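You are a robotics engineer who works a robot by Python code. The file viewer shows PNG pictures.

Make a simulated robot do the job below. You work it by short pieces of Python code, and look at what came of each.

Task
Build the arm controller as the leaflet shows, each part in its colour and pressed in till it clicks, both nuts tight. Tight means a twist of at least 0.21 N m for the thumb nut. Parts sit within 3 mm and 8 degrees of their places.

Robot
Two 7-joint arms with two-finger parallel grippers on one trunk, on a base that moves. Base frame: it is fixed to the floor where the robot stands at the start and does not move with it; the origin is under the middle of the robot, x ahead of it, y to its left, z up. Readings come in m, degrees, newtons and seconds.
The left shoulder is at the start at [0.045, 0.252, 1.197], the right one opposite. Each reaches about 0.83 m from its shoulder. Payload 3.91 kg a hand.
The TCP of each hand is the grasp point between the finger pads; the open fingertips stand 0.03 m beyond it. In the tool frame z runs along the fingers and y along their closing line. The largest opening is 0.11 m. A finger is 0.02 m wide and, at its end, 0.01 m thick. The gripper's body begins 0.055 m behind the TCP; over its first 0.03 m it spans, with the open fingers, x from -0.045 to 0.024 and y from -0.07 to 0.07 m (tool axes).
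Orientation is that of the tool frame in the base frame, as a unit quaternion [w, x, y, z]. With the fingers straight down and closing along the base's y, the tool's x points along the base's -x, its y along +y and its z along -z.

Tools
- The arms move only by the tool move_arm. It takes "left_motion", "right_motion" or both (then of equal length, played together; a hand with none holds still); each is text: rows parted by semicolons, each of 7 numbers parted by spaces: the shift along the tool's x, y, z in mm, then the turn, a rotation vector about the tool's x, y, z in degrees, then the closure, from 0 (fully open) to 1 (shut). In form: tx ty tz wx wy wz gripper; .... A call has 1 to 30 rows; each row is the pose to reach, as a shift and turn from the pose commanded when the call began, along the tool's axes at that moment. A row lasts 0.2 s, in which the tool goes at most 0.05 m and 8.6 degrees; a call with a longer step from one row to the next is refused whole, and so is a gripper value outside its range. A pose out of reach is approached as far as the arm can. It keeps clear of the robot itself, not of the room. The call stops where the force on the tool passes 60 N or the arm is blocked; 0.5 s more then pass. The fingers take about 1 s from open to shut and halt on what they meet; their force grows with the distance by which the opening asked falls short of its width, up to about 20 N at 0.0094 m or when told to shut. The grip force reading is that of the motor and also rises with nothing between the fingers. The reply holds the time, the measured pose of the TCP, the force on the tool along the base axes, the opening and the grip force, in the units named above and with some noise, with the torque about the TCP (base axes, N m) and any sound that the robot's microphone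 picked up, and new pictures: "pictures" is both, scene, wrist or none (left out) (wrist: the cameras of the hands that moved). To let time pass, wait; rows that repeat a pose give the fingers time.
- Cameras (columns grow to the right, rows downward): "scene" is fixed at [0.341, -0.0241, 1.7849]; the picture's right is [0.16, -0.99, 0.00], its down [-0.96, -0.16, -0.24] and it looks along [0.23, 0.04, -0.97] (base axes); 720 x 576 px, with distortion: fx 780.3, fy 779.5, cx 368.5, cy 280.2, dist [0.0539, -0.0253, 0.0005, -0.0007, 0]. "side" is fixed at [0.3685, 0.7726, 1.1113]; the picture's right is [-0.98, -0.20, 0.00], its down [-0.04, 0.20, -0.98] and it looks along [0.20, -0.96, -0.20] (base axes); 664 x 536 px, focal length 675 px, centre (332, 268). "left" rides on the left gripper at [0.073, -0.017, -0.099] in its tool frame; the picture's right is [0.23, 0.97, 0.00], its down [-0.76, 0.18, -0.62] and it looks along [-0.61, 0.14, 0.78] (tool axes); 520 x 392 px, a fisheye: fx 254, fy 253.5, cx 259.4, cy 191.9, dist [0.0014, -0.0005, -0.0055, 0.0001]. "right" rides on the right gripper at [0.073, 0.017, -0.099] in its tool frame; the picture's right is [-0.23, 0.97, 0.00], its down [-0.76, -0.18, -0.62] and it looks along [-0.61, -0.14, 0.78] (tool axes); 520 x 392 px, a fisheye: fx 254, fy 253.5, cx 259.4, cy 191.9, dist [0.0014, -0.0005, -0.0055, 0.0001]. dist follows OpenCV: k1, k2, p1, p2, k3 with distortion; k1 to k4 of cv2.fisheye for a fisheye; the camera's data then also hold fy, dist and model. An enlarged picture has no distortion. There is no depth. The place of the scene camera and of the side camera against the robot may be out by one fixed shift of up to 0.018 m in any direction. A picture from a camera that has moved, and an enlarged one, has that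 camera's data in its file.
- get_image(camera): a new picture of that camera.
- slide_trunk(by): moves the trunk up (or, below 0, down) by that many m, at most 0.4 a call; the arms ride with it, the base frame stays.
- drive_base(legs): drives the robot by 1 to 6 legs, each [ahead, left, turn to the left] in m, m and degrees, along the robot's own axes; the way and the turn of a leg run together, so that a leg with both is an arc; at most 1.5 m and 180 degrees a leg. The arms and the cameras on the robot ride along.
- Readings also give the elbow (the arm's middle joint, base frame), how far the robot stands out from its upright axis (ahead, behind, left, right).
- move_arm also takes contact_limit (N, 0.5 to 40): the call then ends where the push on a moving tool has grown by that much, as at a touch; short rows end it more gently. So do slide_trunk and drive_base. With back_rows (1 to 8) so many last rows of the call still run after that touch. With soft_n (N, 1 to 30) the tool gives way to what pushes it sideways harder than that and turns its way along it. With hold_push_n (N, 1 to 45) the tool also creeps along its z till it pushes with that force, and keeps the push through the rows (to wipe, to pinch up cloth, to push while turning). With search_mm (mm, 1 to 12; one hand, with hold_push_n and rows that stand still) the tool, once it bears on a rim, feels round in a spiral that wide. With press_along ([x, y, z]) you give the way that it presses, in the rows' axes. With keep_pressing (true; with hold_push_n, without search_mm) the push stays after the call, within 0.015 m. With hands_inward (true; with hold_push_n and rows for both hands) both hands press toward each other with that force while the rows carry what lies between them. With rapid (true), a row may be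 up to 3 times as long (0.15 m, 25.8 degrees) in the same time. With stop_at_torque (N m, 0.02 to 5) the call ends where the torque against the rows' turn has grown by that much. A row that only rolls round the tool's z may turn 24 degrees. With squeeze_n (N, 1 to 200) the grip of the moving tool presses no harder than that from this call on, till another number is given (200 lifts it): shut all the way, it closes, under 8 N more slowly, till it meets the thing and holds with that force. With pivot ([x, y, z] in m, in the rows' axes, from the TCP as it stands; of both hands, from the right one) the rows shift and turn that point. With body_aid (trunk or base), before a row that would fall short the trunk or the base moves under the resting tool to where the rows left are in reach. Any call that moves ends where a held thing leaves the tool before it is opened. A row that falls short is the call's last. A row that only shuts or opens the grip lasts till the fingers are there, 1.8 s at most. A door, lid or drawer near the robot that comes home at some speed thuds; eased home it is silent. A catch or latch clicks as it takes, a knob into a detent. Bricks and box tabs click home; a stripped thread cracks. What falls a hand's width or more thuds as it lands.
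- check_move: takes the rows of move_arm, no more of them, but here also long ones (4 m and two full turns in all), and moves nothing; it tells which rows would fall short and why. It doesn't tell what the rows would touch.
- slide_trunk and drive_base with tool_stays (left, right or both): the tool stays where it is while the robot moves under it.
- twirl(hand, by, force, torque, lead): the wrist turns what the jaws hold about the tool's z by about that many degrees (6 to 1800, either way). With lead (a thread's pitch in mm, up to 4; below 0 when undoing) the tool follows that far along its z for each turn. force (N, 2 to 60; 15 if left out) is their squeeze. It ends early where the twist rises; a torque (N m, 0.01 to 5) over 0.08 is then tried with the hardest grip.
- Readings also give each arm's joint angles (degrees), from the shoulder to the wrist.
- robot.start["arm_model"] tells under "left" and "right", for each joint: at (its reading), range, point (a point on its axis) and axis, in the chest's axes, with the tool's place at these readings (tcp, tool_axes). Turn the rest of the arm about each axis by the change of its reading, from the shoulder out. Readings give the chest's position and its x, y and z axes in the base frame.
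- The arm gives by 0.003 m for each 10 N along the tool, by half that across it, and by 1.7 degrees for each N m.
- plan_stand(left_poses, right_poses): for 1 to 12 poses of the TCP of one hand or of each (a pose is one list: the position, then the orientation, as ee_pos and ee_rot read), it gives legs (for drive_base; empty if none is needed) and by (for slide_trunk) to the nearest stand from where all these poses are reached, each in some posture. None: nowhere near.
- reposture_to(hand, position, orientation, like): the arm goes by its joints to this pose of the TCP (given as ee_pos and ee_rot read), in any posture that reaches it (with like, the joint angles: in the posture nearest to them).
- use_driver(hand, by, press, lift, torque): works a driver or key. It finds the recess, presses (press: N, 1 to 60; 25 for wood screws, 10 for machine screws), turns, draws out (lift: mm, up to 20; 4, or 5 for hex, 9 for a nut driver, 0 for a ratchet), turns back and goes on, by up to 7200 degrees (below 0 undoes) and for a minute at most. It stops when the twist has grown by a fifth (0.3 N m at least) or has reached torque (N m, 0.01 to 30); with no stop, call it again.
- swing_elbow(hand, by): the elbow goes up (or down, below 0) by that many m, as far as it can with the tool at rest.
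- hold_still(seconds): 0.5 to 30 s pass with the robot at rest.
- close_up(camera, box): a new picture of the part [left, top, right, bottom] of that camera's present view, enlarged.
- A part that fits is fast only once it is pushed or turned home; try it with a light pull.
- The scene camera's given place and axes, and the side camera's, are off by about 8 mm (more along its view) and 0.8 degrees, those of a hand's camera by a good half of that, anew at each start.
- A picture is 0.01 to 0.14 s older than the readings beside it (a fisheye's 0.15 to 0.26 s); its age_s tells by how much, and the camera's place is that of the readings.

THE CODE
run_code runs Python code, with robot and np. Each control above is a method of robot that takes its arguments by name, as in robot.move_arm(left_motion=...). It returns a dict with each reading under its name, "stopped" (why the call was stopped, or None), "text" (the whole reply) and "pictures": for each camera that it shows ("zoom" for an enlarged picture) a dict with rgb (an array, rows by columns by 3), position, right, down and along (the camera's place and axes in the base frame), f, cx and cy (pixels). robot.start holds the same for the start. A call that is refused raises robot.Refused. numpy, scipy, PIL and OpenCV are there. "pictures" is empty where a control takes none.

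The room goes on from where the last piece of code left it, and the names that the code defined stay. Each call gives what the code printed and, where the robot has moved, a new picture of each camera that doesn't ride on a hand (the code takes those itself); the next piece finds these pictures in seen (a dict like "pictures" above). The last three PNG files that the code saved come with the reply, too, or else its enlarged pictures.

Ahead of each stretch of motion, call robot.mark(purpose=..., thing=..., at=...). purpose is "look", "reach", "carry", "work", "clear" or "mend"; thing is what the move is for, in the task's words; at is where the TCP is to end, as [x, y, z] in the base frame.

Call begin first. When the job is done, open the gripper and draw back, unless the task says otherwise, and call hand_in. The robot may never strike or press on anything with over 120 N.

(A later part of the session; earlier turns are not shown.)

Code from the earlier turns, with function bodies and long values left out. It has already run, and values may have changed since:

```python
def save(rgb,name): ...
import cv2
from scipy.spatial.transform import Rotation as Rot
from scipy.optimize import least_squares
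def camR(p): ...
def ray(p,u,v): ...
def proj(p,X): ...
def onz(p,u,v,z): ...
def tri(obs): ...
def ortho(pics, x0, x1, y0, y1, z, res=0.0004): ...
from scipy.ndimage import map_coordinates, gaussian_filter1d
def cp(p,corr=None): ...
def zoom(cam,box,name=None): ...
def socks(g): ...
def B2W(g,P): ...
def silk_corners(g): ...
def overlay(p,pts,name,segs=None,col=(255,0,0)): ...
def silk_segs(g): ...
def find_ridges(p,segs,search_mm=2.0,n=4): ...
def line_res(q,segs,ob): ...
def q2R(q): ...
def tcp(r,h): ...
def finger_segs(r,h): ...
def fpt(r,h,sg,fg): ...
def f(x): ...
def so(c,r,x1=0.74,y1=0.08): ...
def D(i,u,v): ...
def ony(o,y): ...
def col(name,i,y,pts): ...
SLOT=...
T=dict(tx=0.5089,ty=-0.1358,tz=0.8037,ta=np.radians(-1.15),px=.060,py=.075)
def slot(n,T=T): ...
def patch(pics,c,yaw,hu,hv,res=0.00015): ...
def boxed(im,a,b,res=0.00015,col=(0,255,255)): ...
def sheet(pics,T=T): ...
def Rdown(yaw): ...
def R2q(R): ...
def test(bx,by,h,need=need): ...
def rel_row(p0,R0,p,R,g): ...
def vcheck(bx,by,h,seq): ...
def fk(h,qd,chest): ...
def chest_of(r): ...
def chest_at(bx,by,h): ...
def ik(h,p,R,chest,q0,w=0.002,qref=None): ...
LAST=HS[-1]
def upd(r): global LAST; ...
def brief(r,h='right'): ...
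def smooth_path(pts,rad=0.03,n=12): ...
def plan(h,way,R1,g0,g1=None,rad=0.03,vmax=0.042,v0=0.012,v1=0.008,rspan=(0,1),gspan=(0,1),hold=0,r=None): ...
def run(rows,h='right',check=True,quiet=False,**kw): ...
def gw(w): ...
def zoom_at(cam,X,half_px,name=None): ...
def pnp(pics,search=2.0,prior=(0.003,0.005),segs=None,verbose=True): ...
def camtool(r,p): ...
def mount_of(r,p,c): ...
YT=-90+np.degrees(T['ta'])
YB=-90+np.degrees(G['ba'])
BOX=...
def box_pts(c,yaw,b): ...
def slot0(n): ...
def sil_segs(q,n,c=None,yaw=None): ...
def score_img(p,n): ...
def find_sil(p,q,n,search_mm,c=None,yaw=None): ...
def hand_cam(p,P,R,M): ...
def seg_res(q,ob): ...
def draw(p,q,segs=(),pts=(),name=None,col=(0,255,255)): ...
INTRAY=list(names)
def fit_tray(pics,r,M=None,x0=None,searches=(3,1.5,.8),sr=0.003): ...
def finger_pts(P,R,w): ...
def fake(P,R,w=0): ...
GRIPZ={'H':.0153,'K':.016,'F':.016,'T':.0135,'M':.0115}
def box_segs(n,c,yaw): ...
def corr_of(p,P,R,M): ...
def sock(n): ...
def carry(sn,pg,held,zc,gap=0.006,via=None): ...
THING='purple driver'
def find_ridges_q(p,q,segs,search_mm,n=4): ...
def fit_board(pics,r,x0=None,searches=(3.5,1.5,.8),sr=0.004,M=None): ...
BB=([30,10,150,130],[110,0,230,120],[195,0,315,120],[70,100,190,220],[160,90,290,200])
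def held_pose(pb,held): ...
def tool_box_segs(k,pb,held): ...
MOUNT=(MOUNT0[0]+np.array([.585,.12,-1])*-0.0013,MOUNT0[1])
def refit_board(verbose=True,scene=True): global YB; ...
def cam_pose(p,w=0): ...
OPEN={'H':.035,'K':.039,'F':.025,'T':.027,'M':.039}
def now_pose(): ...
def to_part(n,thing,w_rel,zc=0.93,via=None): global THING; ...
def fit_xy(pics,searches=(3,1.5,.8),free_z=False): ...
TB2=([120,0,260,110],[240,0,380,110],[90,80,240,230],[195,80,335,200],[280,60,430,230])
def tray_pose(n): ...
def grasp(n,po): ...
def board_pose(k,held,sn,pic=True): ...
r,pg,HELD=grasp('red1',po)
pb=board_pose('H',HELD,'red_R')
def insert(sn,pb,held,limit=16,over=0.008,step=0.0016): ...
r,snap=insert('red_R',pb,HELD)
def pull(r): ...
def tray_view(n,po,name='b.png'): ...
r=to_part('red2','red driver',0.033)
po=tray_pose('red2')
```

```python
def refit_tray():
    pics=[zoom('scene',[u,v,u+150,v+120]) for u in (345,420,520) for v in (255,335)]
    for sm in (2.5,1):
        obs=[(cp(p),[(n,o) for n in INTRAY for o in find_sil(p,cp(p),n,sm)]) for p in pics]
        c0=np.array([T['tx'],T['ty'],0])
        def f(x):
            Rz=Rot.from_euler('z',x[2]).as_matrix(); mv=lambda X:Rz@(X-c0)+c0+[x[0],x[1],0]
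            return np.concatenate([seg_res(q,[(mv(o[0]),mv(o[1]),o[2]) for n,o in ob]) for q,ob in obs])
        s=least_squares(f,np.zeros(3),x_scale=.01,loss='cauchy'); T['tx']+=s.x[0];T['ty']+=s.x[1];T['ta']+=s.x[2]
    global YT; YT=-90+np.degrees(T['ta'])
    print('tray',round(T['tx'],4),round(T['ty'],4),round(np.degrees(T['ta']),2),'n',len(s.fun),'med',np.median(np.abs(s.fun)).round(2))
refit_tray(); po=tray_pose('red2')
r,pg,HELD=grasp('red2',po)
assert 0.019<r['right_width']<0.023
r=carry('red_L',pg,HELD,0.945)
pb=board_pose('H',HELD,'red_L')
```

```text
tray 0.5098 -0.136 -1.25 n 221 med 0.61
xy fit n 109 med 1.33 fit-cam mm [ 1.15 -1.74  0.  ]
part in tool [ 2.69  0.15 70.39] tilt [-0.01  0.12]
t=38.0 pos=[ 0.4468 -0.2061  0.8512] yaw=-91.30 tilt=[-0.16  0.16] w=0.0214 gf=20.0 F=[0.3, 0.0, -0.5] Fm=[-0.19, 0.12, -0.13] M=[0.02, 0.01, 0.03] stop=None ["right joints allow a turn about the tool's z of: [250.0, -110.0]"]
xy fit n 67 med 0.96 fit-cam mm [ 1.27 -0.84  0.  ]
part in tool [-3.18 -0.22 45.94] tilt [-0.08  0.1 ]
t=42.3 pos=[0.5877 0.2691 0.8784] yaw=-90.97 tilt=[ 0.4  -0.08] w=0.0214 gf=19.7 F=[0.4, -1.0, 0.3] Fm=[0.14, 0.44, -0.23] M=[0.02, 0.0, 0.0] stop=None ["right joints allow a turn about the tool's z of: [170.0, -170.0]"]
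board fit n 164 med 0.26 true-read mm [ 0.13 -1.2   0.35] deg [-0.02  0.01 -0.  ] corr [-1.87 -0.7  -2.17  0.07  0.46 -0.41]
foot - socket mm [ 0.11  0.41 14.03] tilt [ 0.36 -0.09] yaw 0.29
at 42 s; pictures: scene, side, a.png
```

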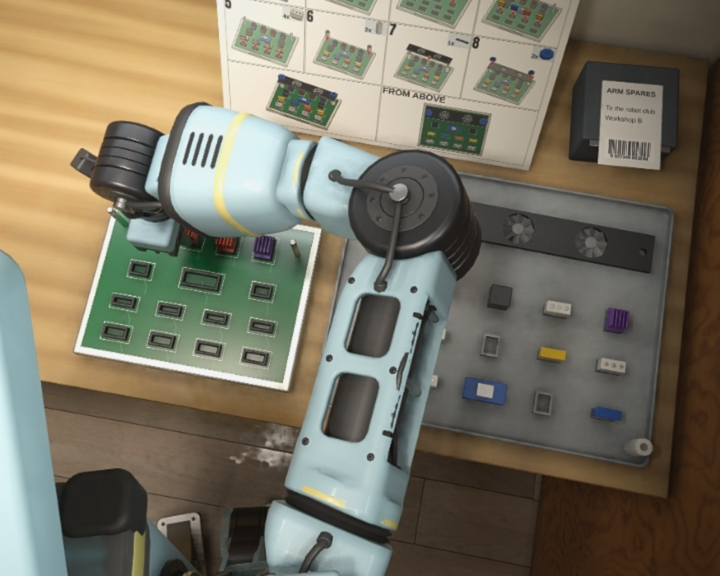

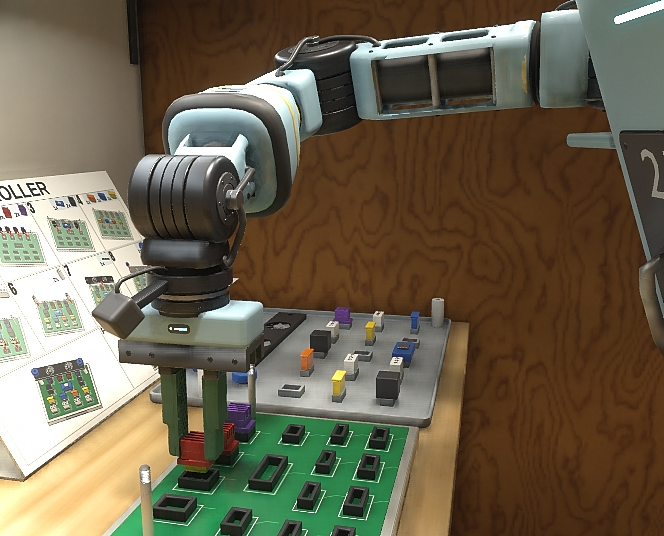

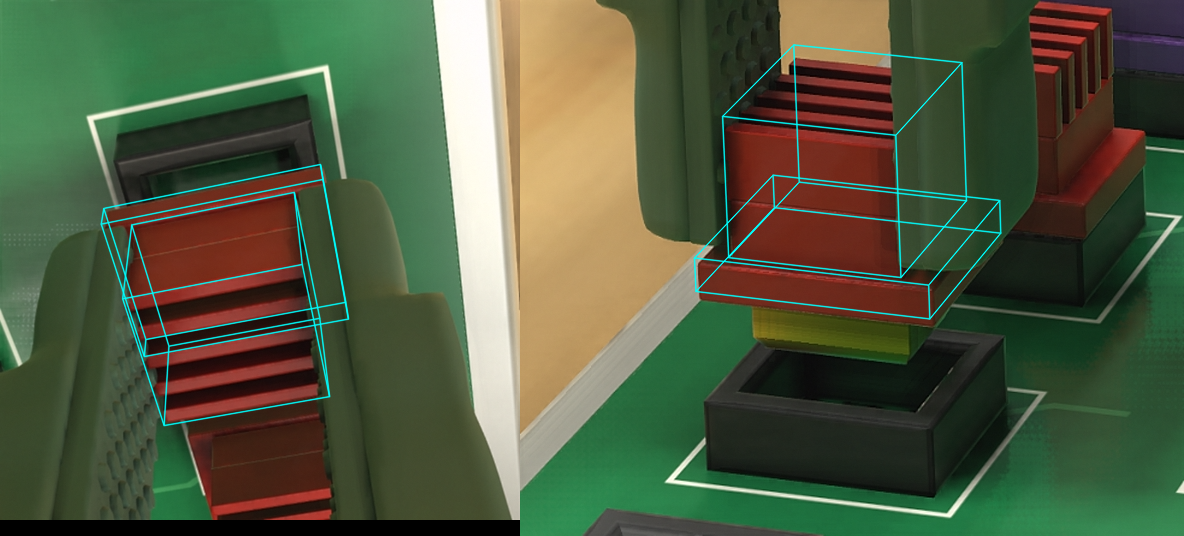

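```python
HE={'H':[(.011,.0094,.012,-1),(-.010,.0313,.009,1)],'K':[(.0126,.0096,.010,-1),(-.0126,.0346,.010,1)],'T':[(.0148,.0094,.005,-1),(-.0148,.0261,.005,1)],
    'M':[(.0256,.0094,.010,-1),(-.0256,.0215,.010,1)],'F':[(.013,.0094,.003,-1),(-.0153,.0296,.004,1)]}
def fit_held(n,pb,held,hz,sz,rng=.003):
    k=SLOT[n][0]; ds=np.arange(-rng,rng+1e-9,.0001); DX,DZ=np.meshgrid(ds,ds,indexing='ij'); tot=np.zeros(DX.shape); parts=[]
    for p,q,sg in((hz,hand_cam(hz,*pb,MOUNT),-1),(sz,cp(sz),1)):
        S=cv2.GaussianBlur(score_img(p,n),(0,0),1.5); Gy=np.gradient(S,axis=0)
        for y,z,hx,top in HE[k]:
            vals=[]
            for xx in (np.linspace(-hx,hx,7) if not(sg==1 and top==1) else np.linspace(0.1*hx,hx,5)):
                V=np.array([xx,y,z])@Rdown(-90)+held
                P=pb[0]+(V[None]+np.stack([DX.ravel(),0*DX.ravel(),DZ.ravel()],1))@pb[1].T; uv=proj(q,P)
                vals.append(map_coordinates(Gy,[uv[:,1],uv[:,0]],order=1).reshape(DX.shape)*top*sg)
            v=np.median(vals,0); v=v/max(v.max(),0.02); tot+=v; parts.append(v)
    i,j=np.unravel_index(np.argmax(tot),tot.shape)
    print('held shift mm',round(ds[i]*1000,1),round(ds[j]*1000,1),'edges',[round(float(v[i,j]),2) for v in parts])
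    return held+[ds[i],0,ds[j]],tot[i,j]
def board_pose(n,held,sn):
    k=SLOT[n][0]; pics=[zoom('right',b) for b in BB]
    x,pb,obs=fit_board(pics,cam_pose(pics[0]),sr=0.002)
    hz=zoom('right',[205,95,330,230] if k=='M' else [215,105,320,215]); sz=zoom_at('side',sock(sn)+[0,0,.025],46 if k!='M' else 54)
    h2,sc_=fit_held(n,pb,held,hz,sz)
    c=pb[0]+pb[1]@h2; print('foot - socket mm',((c-sock(sn))*1000).round(2),'tilt',np.degrees(pb[1][:2,2]).round(2),'yaw',round(np.degrees(np.arctan2(-pb[1][1,0],-pb[1][0,0]))-YB,2),'held',(h2*1000).round(1))
    a=draw(hz,hand_cam(hz,*pb,MOUNT),tool_box_segs(k,pb,h2)); b=draw(sz,cp(sz),tool_box_segs(k,pb,h2))
    save(np.hstack([np.pad(a,((0,b.shape[0]-a.shape[0]),(0,0),(0,0))),b]),'a.png')
    return pb,h2,sc_
pb,HELD,sc_=board_pose('red2',HELD,'red_L')
```

```text
board fit n 164 med 0.26 true-read mm [ 0.13 -1.2   0.35] deg [-0.02  0.01 -0.  ] corr [-1.87 -0.7  -2.17  0.07  0.46 -0.41]
held shift mm -1.6 2.4 edges [0.77, 0.87, 0.81, 0.91]
foot - socket mm [ 0.1  -1.19 11.63] tilt [ 0.36 -0.09] yaw 0.29 held [-4.5 -0.3 48.3]
at 42 s; pictures: a.png
```

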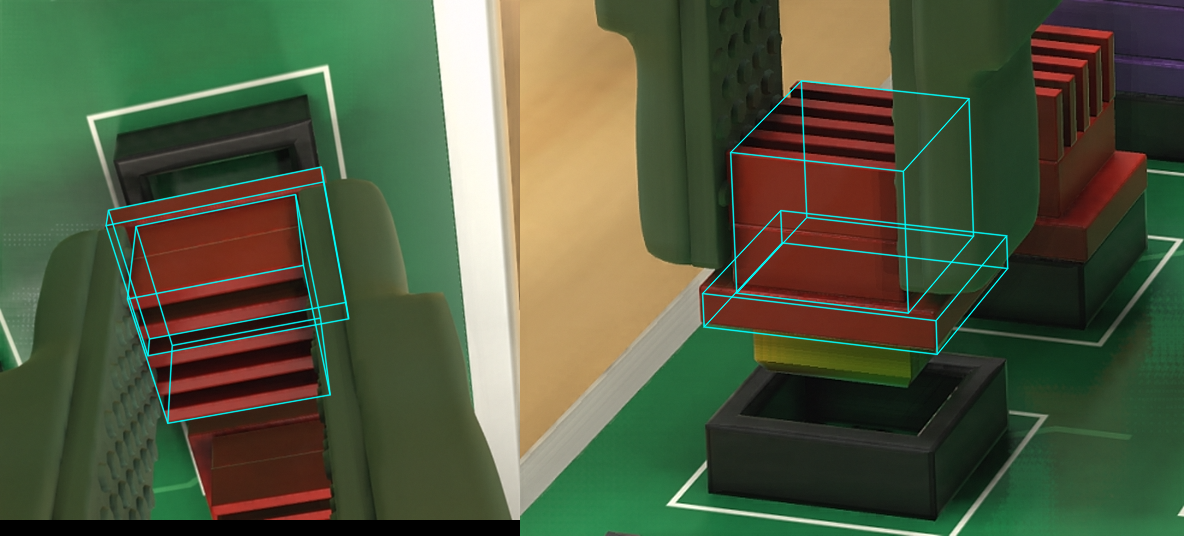

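```python
def do_insert(sn,pb,held,limit=16):
    r,snap=insert(sn,pb,held,limit)
    if snap: r=pull(r)
    zoom_at('side',sock(sn)+[0,0,.02],50,'c.png'); refit_board(); return r,snap
r,snap=do_insert('red_L',pb,HELD+[0,0.0002,0])
```

```text
SNAP above seat mm -0.08 F [3.9, -1.4, 10.8] M [-0.08, -0.07, 0.0] w 0.0214 ran through ['heard: snap']
pull 6.0 F [5.59, 1.21, -1.02] rose mm 0.0 []
board 0.522 0.244 -1.16 n 261 med 0.37
at 45 s; pictures: scene, side, c.png
```

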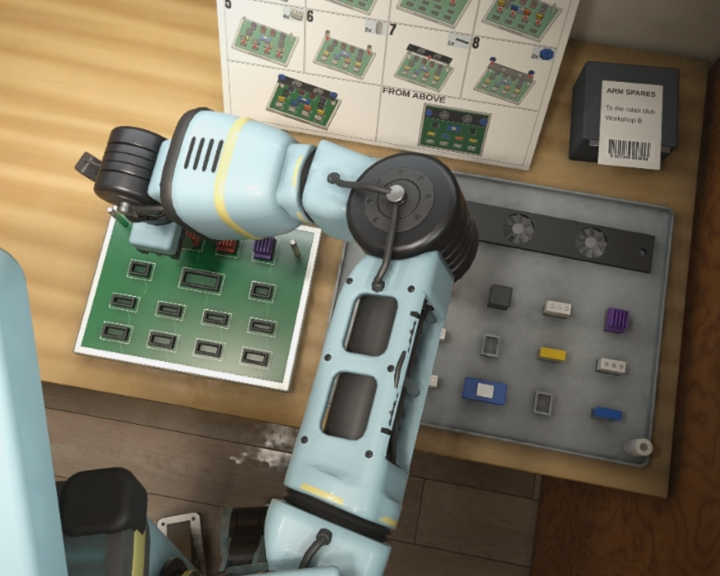

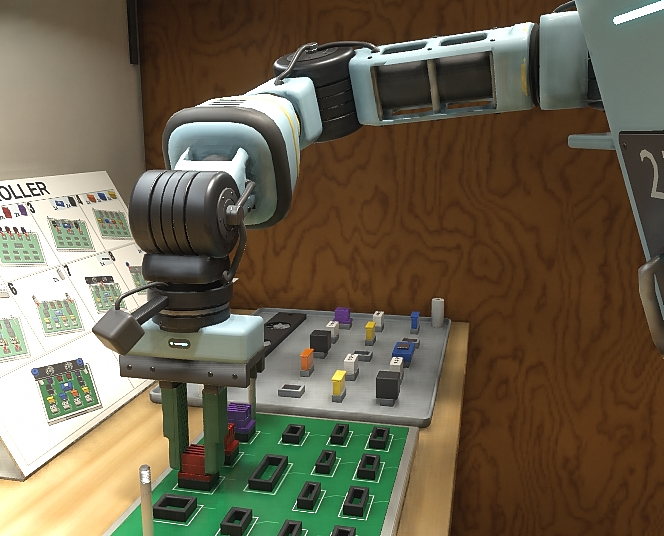

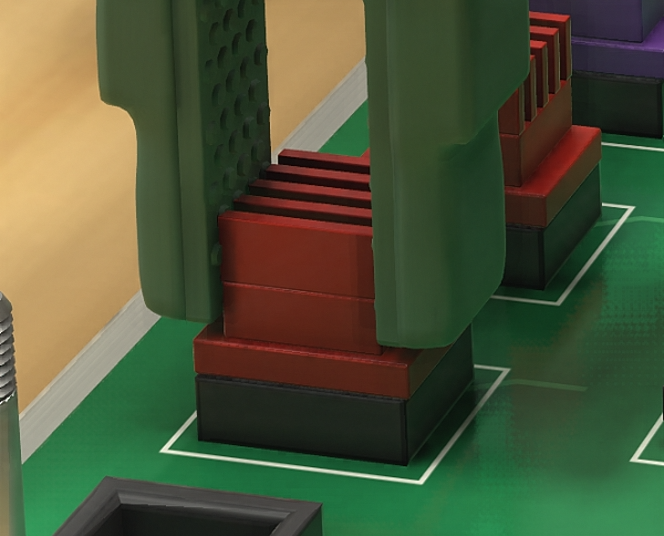

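```python
def pull(r):
    d=2.6+max(0,r['right_wrist_force'][2])*0.38
    r2=run([f"0 0 {-d:.2f} 0 0 0 1"]*3,check=False,quiet=True)
    print('pull',round(d,1),'F',r2['right_mean force'],'rose mm',round((r2['right_ee_pos'][2]-r['right_ee_pos'][2])*1000,2),[l for l in r2['text'].split('\n') if 'heard' in l]); return r2
insert.__defaults__=(16,0.010,0.0016)
carry.__defaults__=(0.008,None)
def grasp(n,po,dy=-0.0018):
    k=SLOT[n][0]; s=slot0(n); Rt=Rdown(YT); des=s+[0,dy,GRIPZ[k]+0.03]+Rt@np.array([0,0.0003,0]); g0=gw(OPEN[k])
    mid=[des[0],des[1],po[0][2]-0.010]
    rows=plan('right',[mid,des],Rt,g0,rad=0.005,vmax=0.015,v0=0.008,v1=0.005,rspan=(0,.5),r=fake(*po))
    rows+=[rel_row(*po,des,Rt,1.0)]*2
    r=run(rows); INTRAY.remove(n); pg=tray_pose(n)
    held=pg[1].T@(slot0(n)-pg[0]); held[1]=-0.0002
    return r,pg,held
r=to_part('purple1','purple driver',0.033); print(r['right_elbow'],r['right_joint angles'],r['stands out'])
refit_tray(); po=tray_pose('purple1'); tray_view('purple1',po)
```

```text
t=50.8 pos=[ 0.5672 -0.2888  0.8789] yaw=-91.30 tilt=[-0.16  0.  ] w=0.0343 gf=0.1 F=[0.6, 0.1, 0.3] Fm=[0.26, -0.29, -0.16] M=[-0.02, 0.04, -0.01] stop=None ["right joints allow a turn about the tool's z of: [250.0, -90.0]"]
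[0.2794, -0.2963, 1.1781] [115.5, 98.0, -116.6, 90.8, -91.2, 69.0, -80.2] [0.368, 0.28, 0.647, 0.697]
tray 0.5098 -0.1359 -1.29 n 234 med 0.56
xy fit n 86 med 0.62 fit-cam mm [ 1.31 -0.6   0.  ]
part in tool [ 0.62 -0.49 76.18] tilt [-0.08 -0.09]
at 51 s; pictures: scene, side, b.png
```

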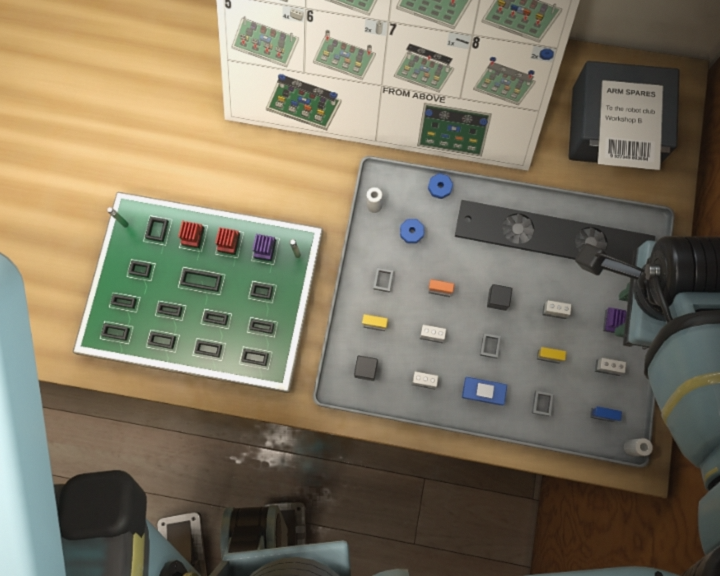

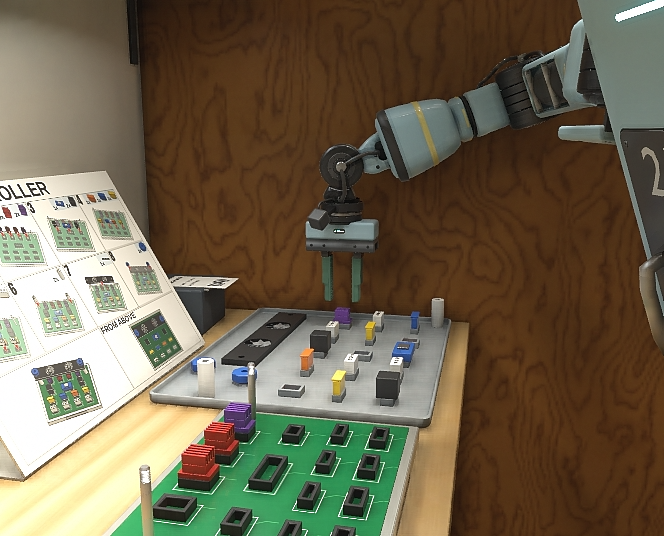

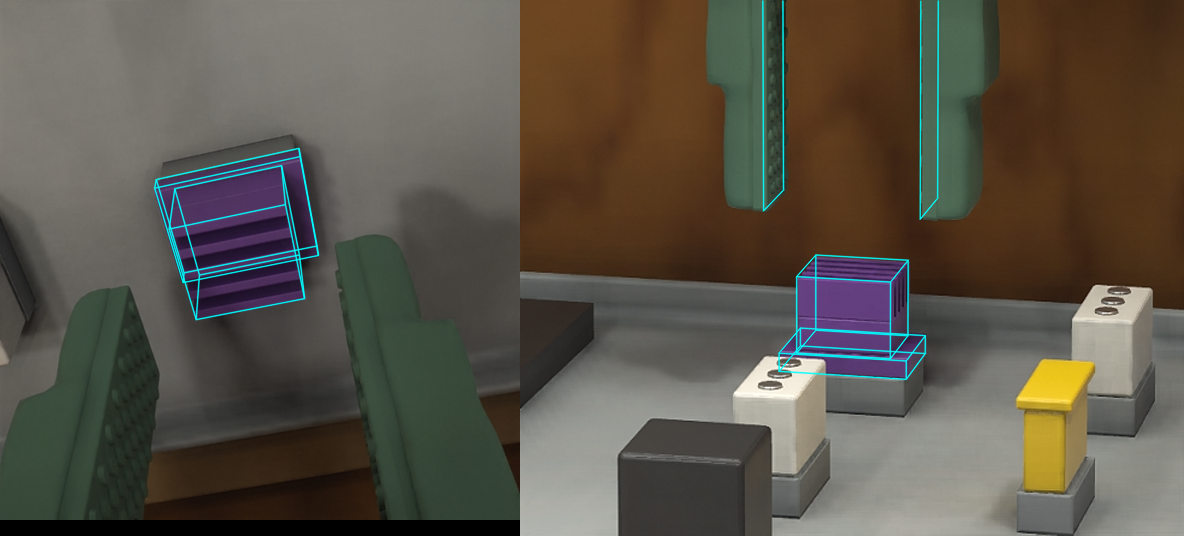

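```python
r,pg,HELD=grasp('purple1',po)
assert 0.019<r['right_width']<0.023
r=carry('purple_L',pg,HELD,0.945)
pb,HELD,sc_=board_pose('purple1',HELD,'purple_L')
```

```text
t=52.5 pos=[ 0.563  -0.2901  0.8494] yaw=-91.13 tilt=[-0.16  0.  ] w=0.0215 gf=20.2 F=[0.2, 0.2, 0.4] Fm=[-0.08, 0.5, 0.25] M=[0.01, 0.02, -0.01] stop=None ["right joints allow a turn about the tool's z of: [250.0, -90.0]"]
xy fit n 62 med 0.81 fit-cam mm [ 1.25 -0.89  0.  ]
part in tool [ 2.61  1.   44.77] tilt [-0.11 -0.08]
t=57.3 pos=[0.5901 0.3127 0.8818] yaw=-91.46 tilt=[-0.16 -0.16] w=0.0215 gf=19.9 F=[-0.5, 0.1, 0.7] Fm=[0.04, 0.21, -0.17] M=[0.02, 0.02, -0.05] stop=None ["right joints allow a turn about the tool's z of: [170.0, -170.0]"]
board fit n 82 med 0.26 true-read mm [-0.14 -0.19  0.02] deg [0.03 0.04 0.47] corr [-2.96 -1.5  -2.47  0.12  0.72 -0.81]
held shift mm -0.8 1.6 edges [0.82, 0.96, 0.94, 0.86]
foot - socket mm [ 1.47  0.61 16.18] tilt [-0.11 -0.17] yaw 0.19 held [ 1.8 -0.2 46.4]
at 57 s; pictures: scene, side, a.png
```

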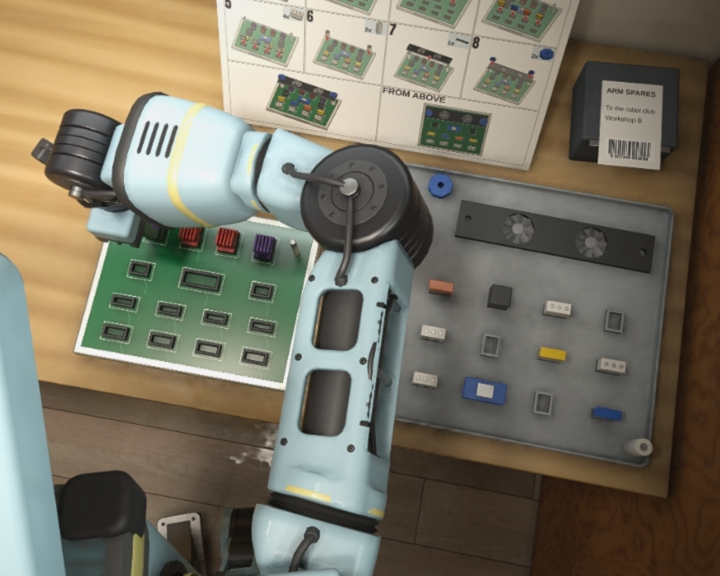

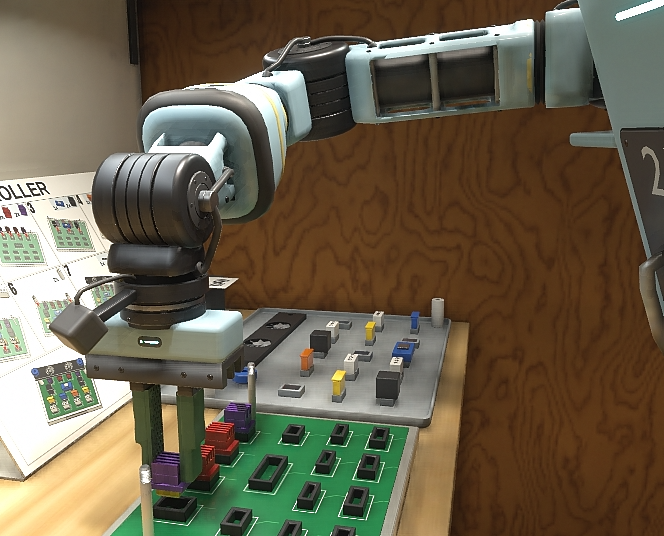

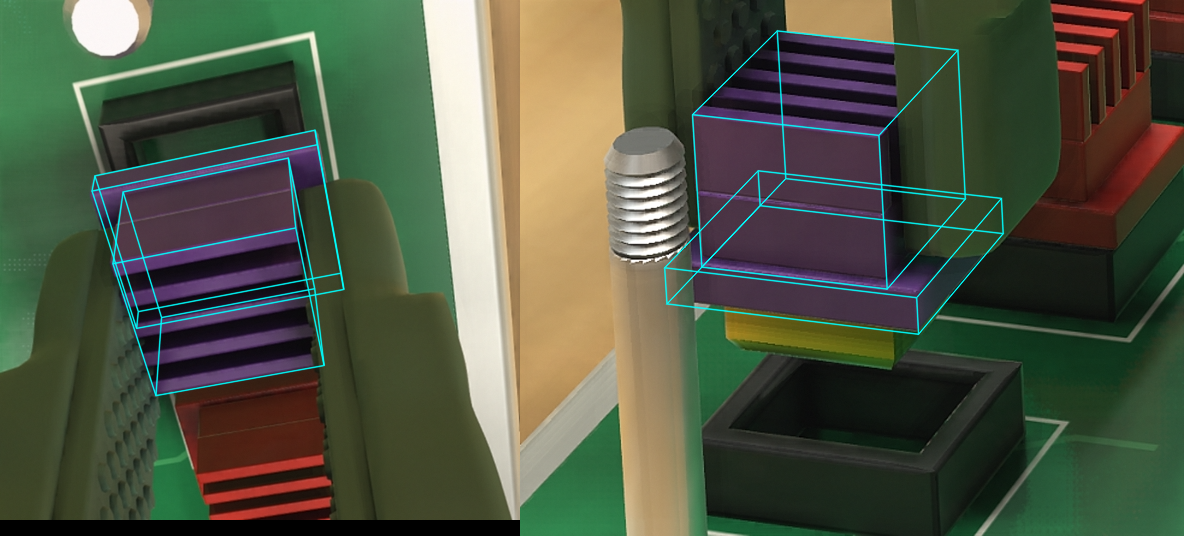

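```python
grasp.__defaults__=(-0.0008,)
r,snap=do_insert('purple_L',pb,HELD)
if snap:
    r=to_part('black2','black relay',0.033); print(r['right_elbow'],r['right_joint angles'])
    refit_tray(); po=tray_pose('black2'); tray_view('black2',po)
```

```text
SNAP above seat mm -0.22 F [0.1, -3.5, 0.5] M [-0.09, 0.05, 0.01] w 0.0215 stopped in row 12 (r ['heard: snap']
pull 2.8 F [0.45, -2.24, -4.91] rose mm 0.1 []
board 0.522 0.244 -1.16 n 261 med 0.38
t=65.5 pos=[0.4527 0.0142 0.8808] yaw=-91.46 tilt=[-0.08  0.24] w=0.0384 gf=0.1 F=[-0.3, -0.4, -0.4] Fm=[-0.26, -0.15, 0.09] M=[-0.01, 0.03, 0.01] stop=None ["right joints allow a turn about the tool's z of: [180.0, -160.0]"]
[0.3728, -0.2628, 1.1758] [106.7, 80.1, -116.5, 140.2, -113.9, 71.8, -9.3]
tray 0.5099 -0.1359 -1.37 n 85 med 0.44
xy fit n 63 med 0.75 fit-cam mm [ 1.54 -1.01  0.  ]
part in tool [ 0.7  -1.07 76.99] tilt [-0.03  0.2 ]
at 66 s; pictures: scene, side, c.png, b.png
```

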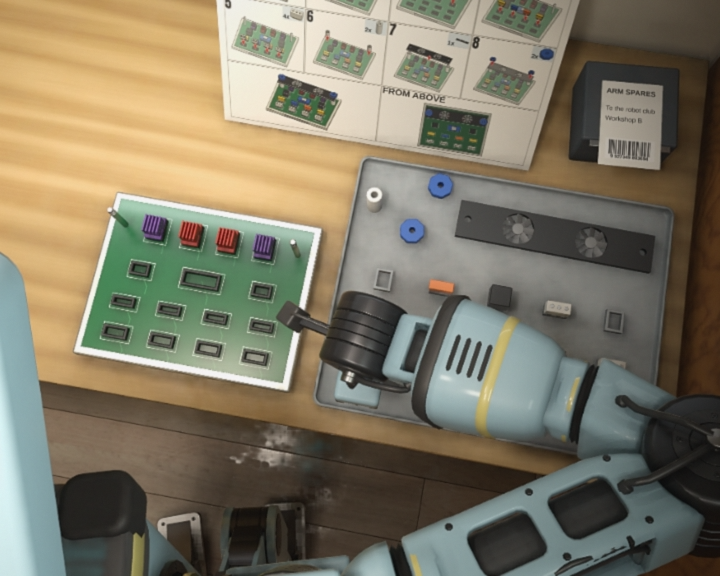

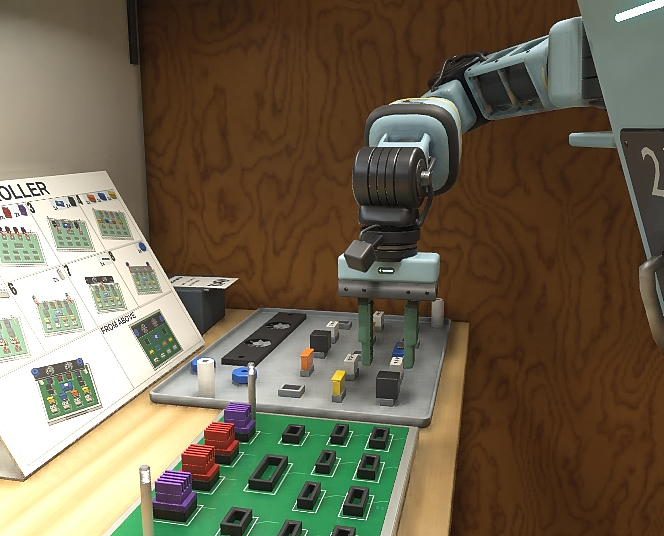

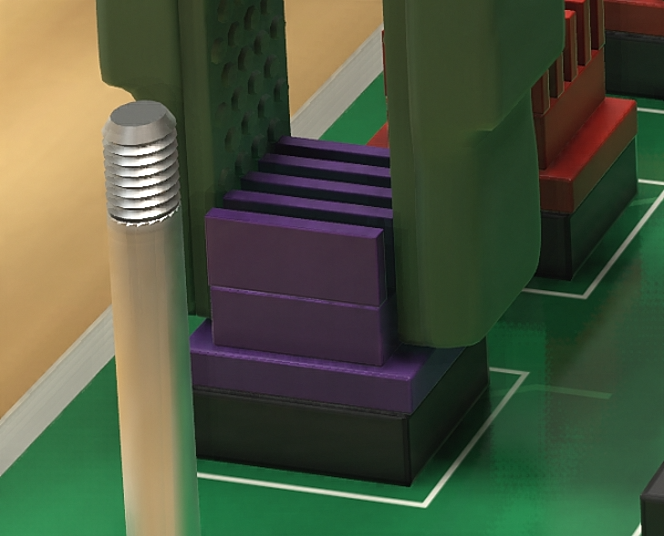

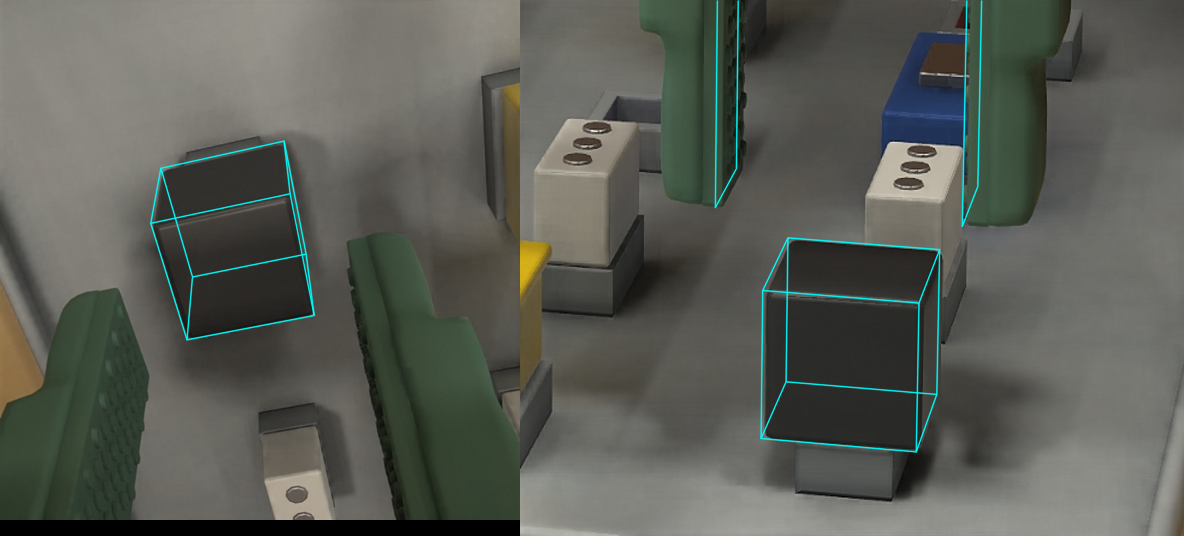

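```python
r,pg,HELD=grasp('black2',po)
assert 0.022<r['right_width']<0.028
r=carry('black_R',pg,HELD,0.915)
pb,HELD,sc_=board_pose('black2',HELD,'black_R')
```

```text
t=67.2 pos=[0.4515 0.0149 0.8509] yaw=-91.13 tilt=[-0.08  0.24] w=0.0249 gf=19.8 F=[-0.5, 0.5, 0.1] Fm=[0.15, 0.04, 0.23] M=[0.01, 0.01, 0.02] stop=None ["right joints allow a turn about the tool's z of: [180.0, -170.0]"]
xy fit n 20 med 0.17 fit-cam mm [ 1.47 -0.48  0.  ]
part in tool [ 0.    1.19 46.81] tilt [-0.04  0.03]
t=69.7 pos=[0.5327 0.1611 0.884 ] yaw=-91.13 tilt=[-0.08  0.24] w=0.0249 gf=20.1 F=[0.3, 0.0, -0.2] Fm=[0.17, 0.1, -0.3] M=[0.02, 0.0, -0.02] stop=None ["right joints allow a turn about the tool's z of: [170.0, -170.0]"]
board fit n 156 med 0.22 true-read mm [ 0.49  0.5  -0.2 ] deg [-0.04  0.06 -0.05] corr [-1.79 -2.48 -2.82  0.04  0.39 -0.4 ]
held shift mm -0.4 -0.4 edges [0.94, 0.73, 0.87, 0.94]
foot - socket mm [ 2.51 -0.53 17.56] tilt [-0.05  0.17] yaw 0.13 held [-0.4 -0.2 46.4]
at 70 s; pictures: scene, side, a.png
```

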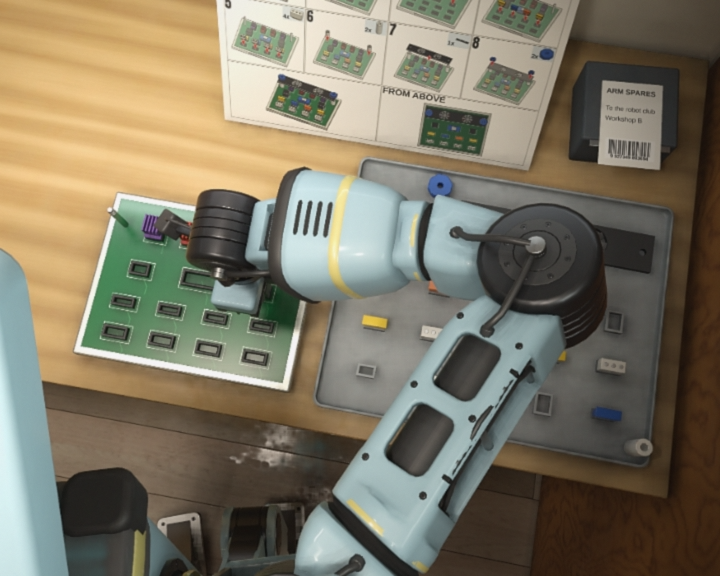

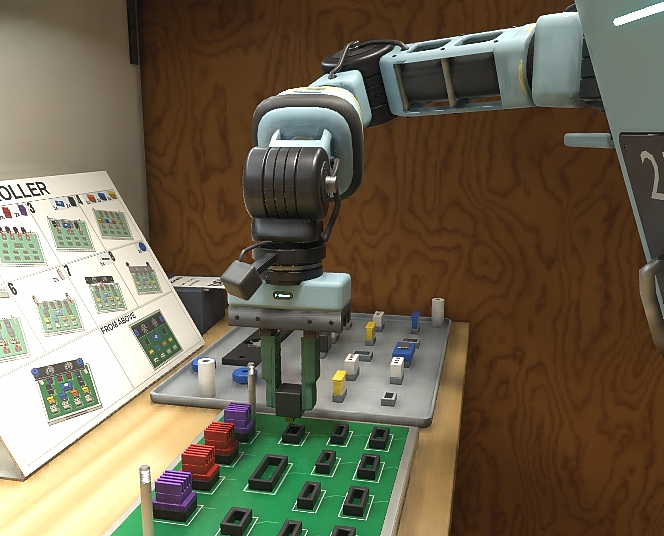

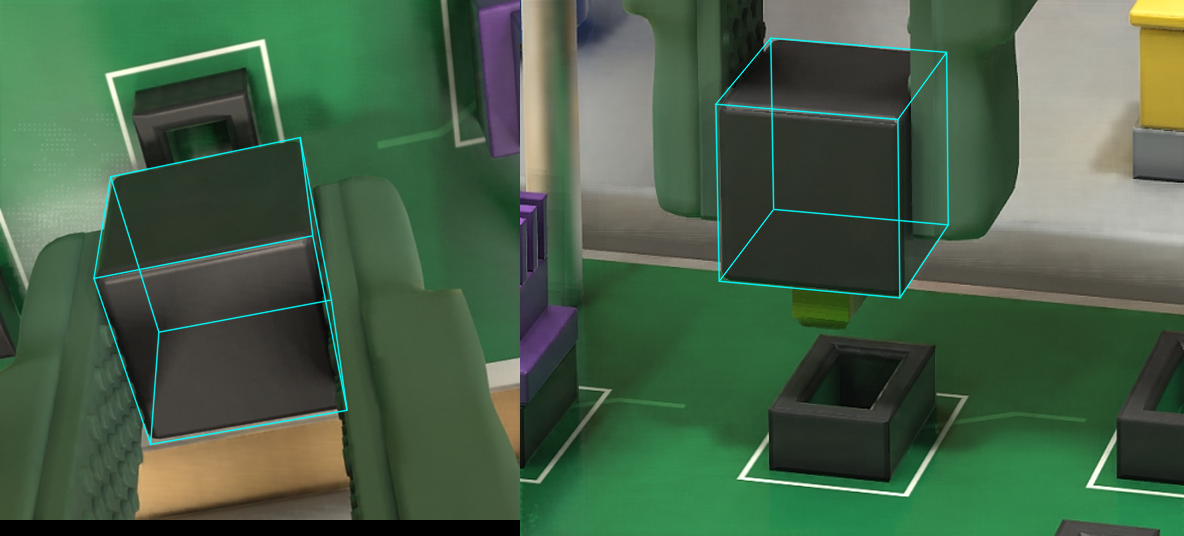

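```python
r,snap=do_insert('black_R',pb,HELD)
if snap:
    r=to_part('module','blue module',0.036,zc=0.915); print(r['right_elbow'],r['right_joint angles'])
    refit_tray(); po=tray_pose('module'); tray_view('module',po)
```

```text
SNAP above seat mm -0.14 F [2.8, -0.3, 0.4] M [0.01, -0.07, 0.0] w 0.0249 stopped in row 12 (r ['heard: snap']
pull 2.8 F [4.55, 1.02, -5.36] rose mm 0.0 []
board 0.5217 0.2439 -1.27 n 246 med 0.3
t=77.4 pos=[ 0.4472 -0.1338  0.8692] yaw=-91.46 tilt=[-0.41 -0.24] w=0.0392 gf=0.0 F=[-0.6, 1.1, 0.7] Fm=[-0.33, -0.15, -0.23] M=[0.01, -0.01, 0.02] stop=None ["right joints allow a turn about the tool's z of: [220.0, -130.0]"]
[0.223, -0.3085, 1.1727] [113.4, 107.9, -120.9, 131.8, -110.1, 70.5, -45.7]
tray 0.5092 -0.1359 -1.22 n 155 med 0.54
xy fit n 115 med 0.47 fit-cam mm [ 0.62 -1.05  0.  ]
part in tool [-1.21  1.09 66.52] tilt [-0.38 -0.2 ]
at 77 s; pictures: scene, side, c.png, b.png
```

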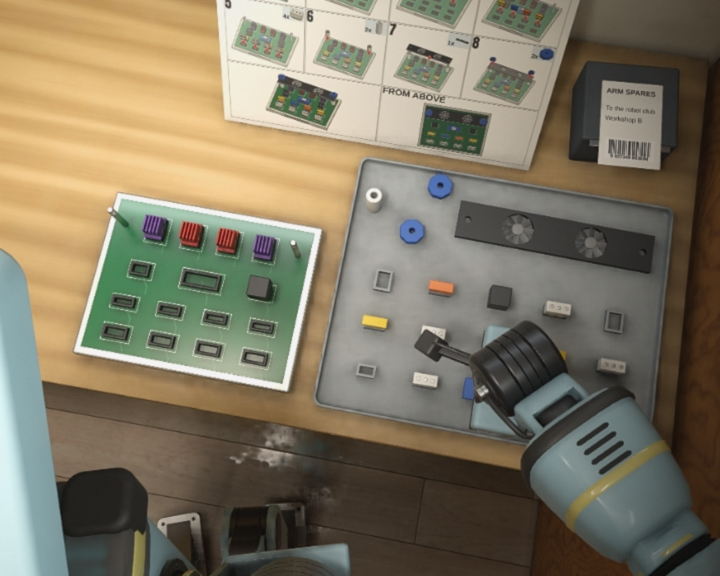

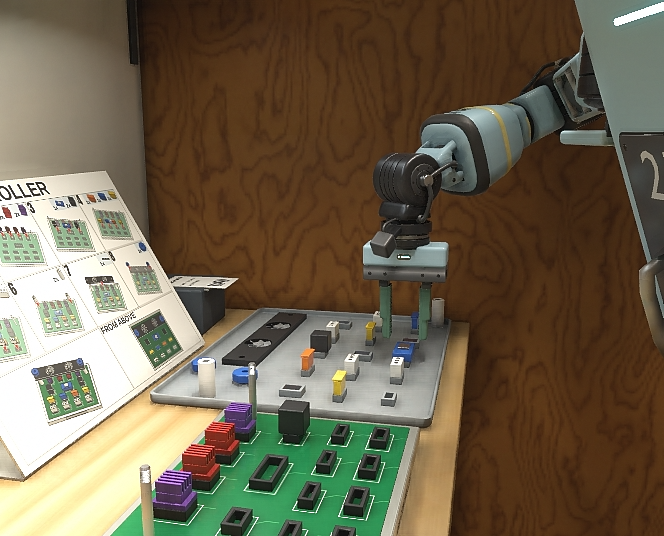

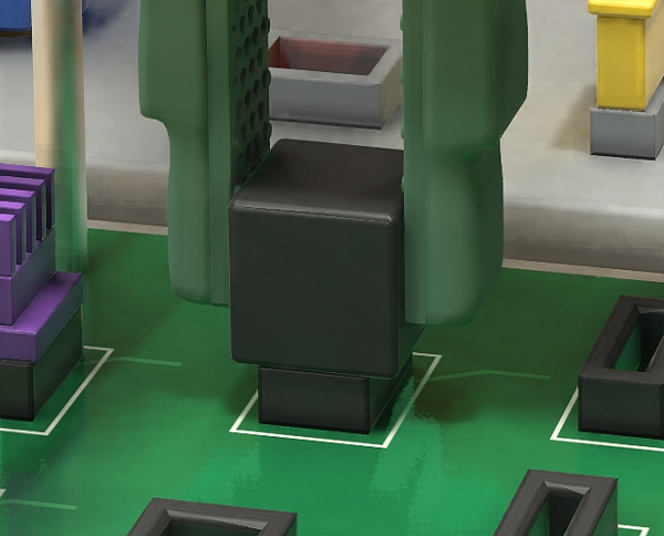

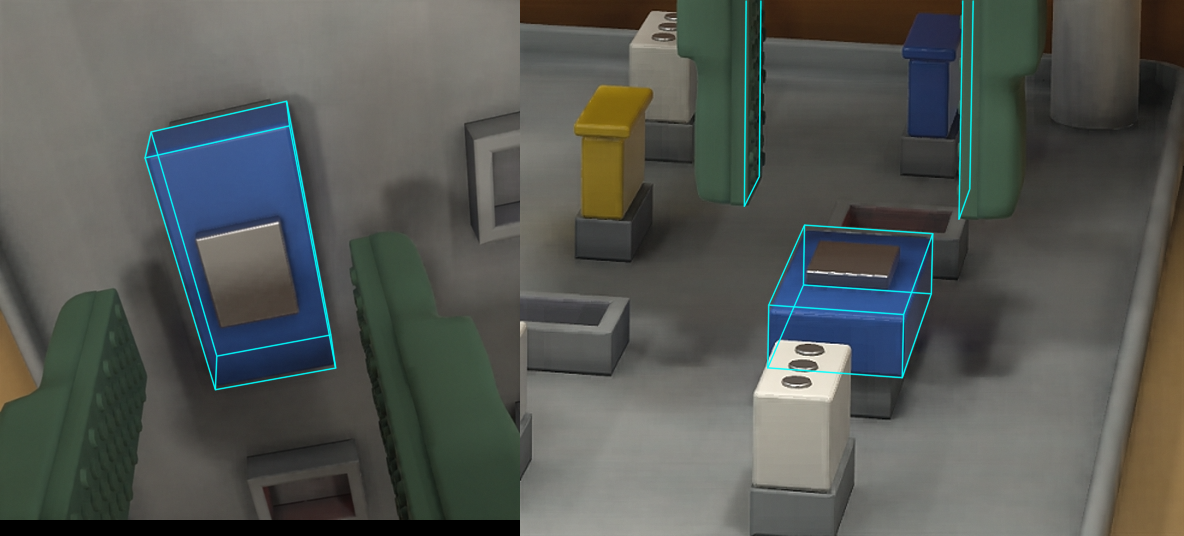

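```python
BOX['M']=[(.0256,.0516,.0092,.0209)]; HE['M']=[(.0256,.0094,.010,-1),(-.0256,.0207,.010,1)]
po=tray_pose('module')
r,pg,HELD=grasp('module',po)
assert 0.022<r['right_width']<0.028
r=carry('module',pg,HELD,0.925)
pb,HELD,sc_=board_pose('module',HELD,'module')
```

```text
xy fit n 115 med 0.39 fit-cam mm [ 0.64 -1.04  0.  ]
part in tool [-1.21  1.07 66.52] tilt [-0.38 -0.2 ]
t=79.0 pos=[ 0.4493 -0.1355  0.8458] yaw=-90.97 tilt=[-0.08  0.41] w=0.025 gf=20.0 F=[-1.7, -0.2, 0.1] Fm=[-1.3, 0.57, 0.29] M=[-0.01, 0.02, 0.04] stop=None ["right joints allow a turn about the tool's z of: [220.0, -130.0]"]
xy fit n 56 med 1.0 fit-cam mm [ 0.47 -1.67  0.  ]
part in tool [ 0.45 -0.93 41.59] tilt [0.02 0.43]
t=82.5 pos=[0.5319 0.2421 0.8775] yaw=-91.62 tilt=[-0.   -0.16] w=0.025 gf=20.3 F=[0.0, 0.0, 0.0] Fm=[0.36, 0.07, -0.75] M=[0.0, 0.0, -0.03] stop=None ["right joints allow a turn about the tool's z of: [170.0, -180.0]"]
board fit n 160 med 0.23 true-read mm [-0.61 -0.49  1.01] deg [0.07 0.04 0.06] corr [-2.76 -0.49 -2.99  0.16  0.46 -0.5 ]
held shift mm 0.5 -0.6 edges [0.96, -0.16, 0.07, 0.95]
foot - socket mm [ 0.96  0.41 16.67] tilt [-0.04 -0.17] yaw -0.22 held [ 0.9 -0.2 41. ]
at 83 s; pictures: scene, side, a.png
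```

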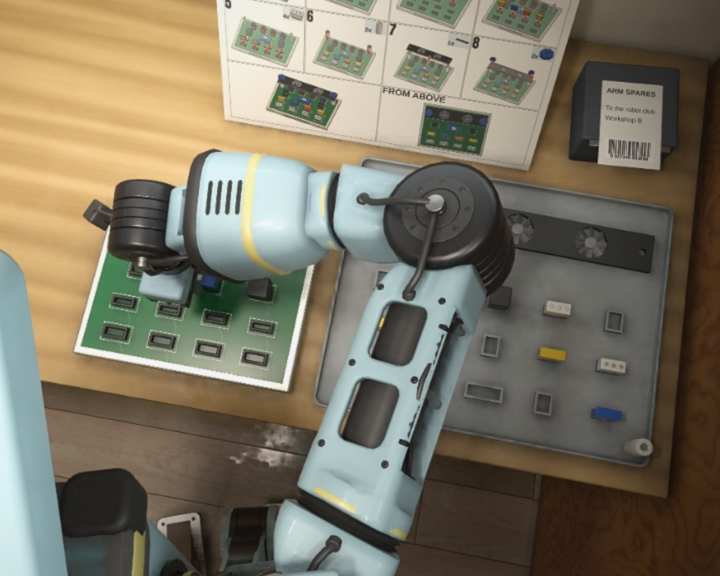

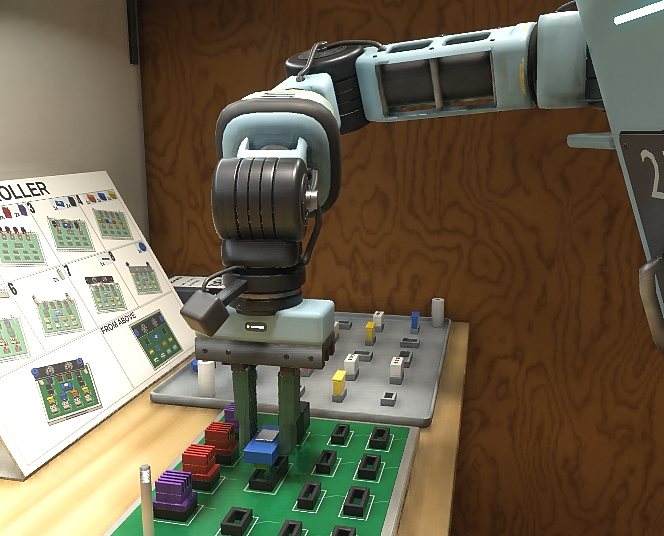

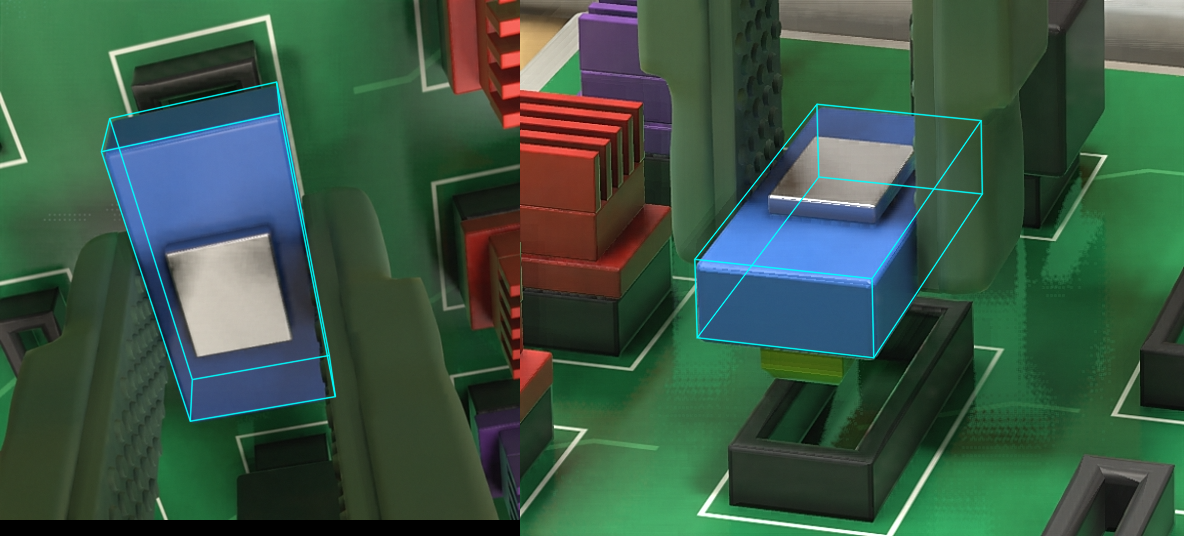

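```python
r,snap=do_insert('module',pb,HELD+[-0.0002,0,0],limit=20)
if snap:
    r=to_part('black1','black relay',0.036,zc=0.925,via=[[0.525,0.10,0.925]]); print(r['right_elbow'],r['right_joint angles'])
    refit_tray(); po=tray_pose('black1'); tray_view('black1',po)
```

```text
SNAP above seat mm -0.92 F [-3.7, -0.3, 21.0] M [0.08, 0.09, 0.02] w 0.025 ran through ['heard: snap']
pull 10.6 F [-2.38, 3.85, -5.56] rose mm 0.1 []
board 0.5218 0.2439 -1.32 n 213 med 0.4
t=90.1 pos=[ 0.5649 -0.139   0.8831] yaw=-91.30 tilt=[ 0.16 -0.33] w=0.0391 gf=0.0 F=[0.5, -0.4, 0.5] Fm=[0.22, 0.1, -0.43] M=[0.0, 0.0, -0.02] stop=None ["right joints allow a turn about the tool's z of: [220.0, -120.0]"]
[0.32, -0.2877, 1.1823] [110.1, 90.8, -111.3, 111.8, -98.8, 70.1, -50.9]
tray 0.5092 -0.1358 -1.34 n 70 med 0.3
xy fit n 83 med 0.97 fit-cam mm [-0.21 -0.98  0.  ]
part in tool [ 0.95  1.67 80.5 ] tilt [ 0.36 -0.45]
at 90 s; pictures: scene, side, c.png, b.png
```

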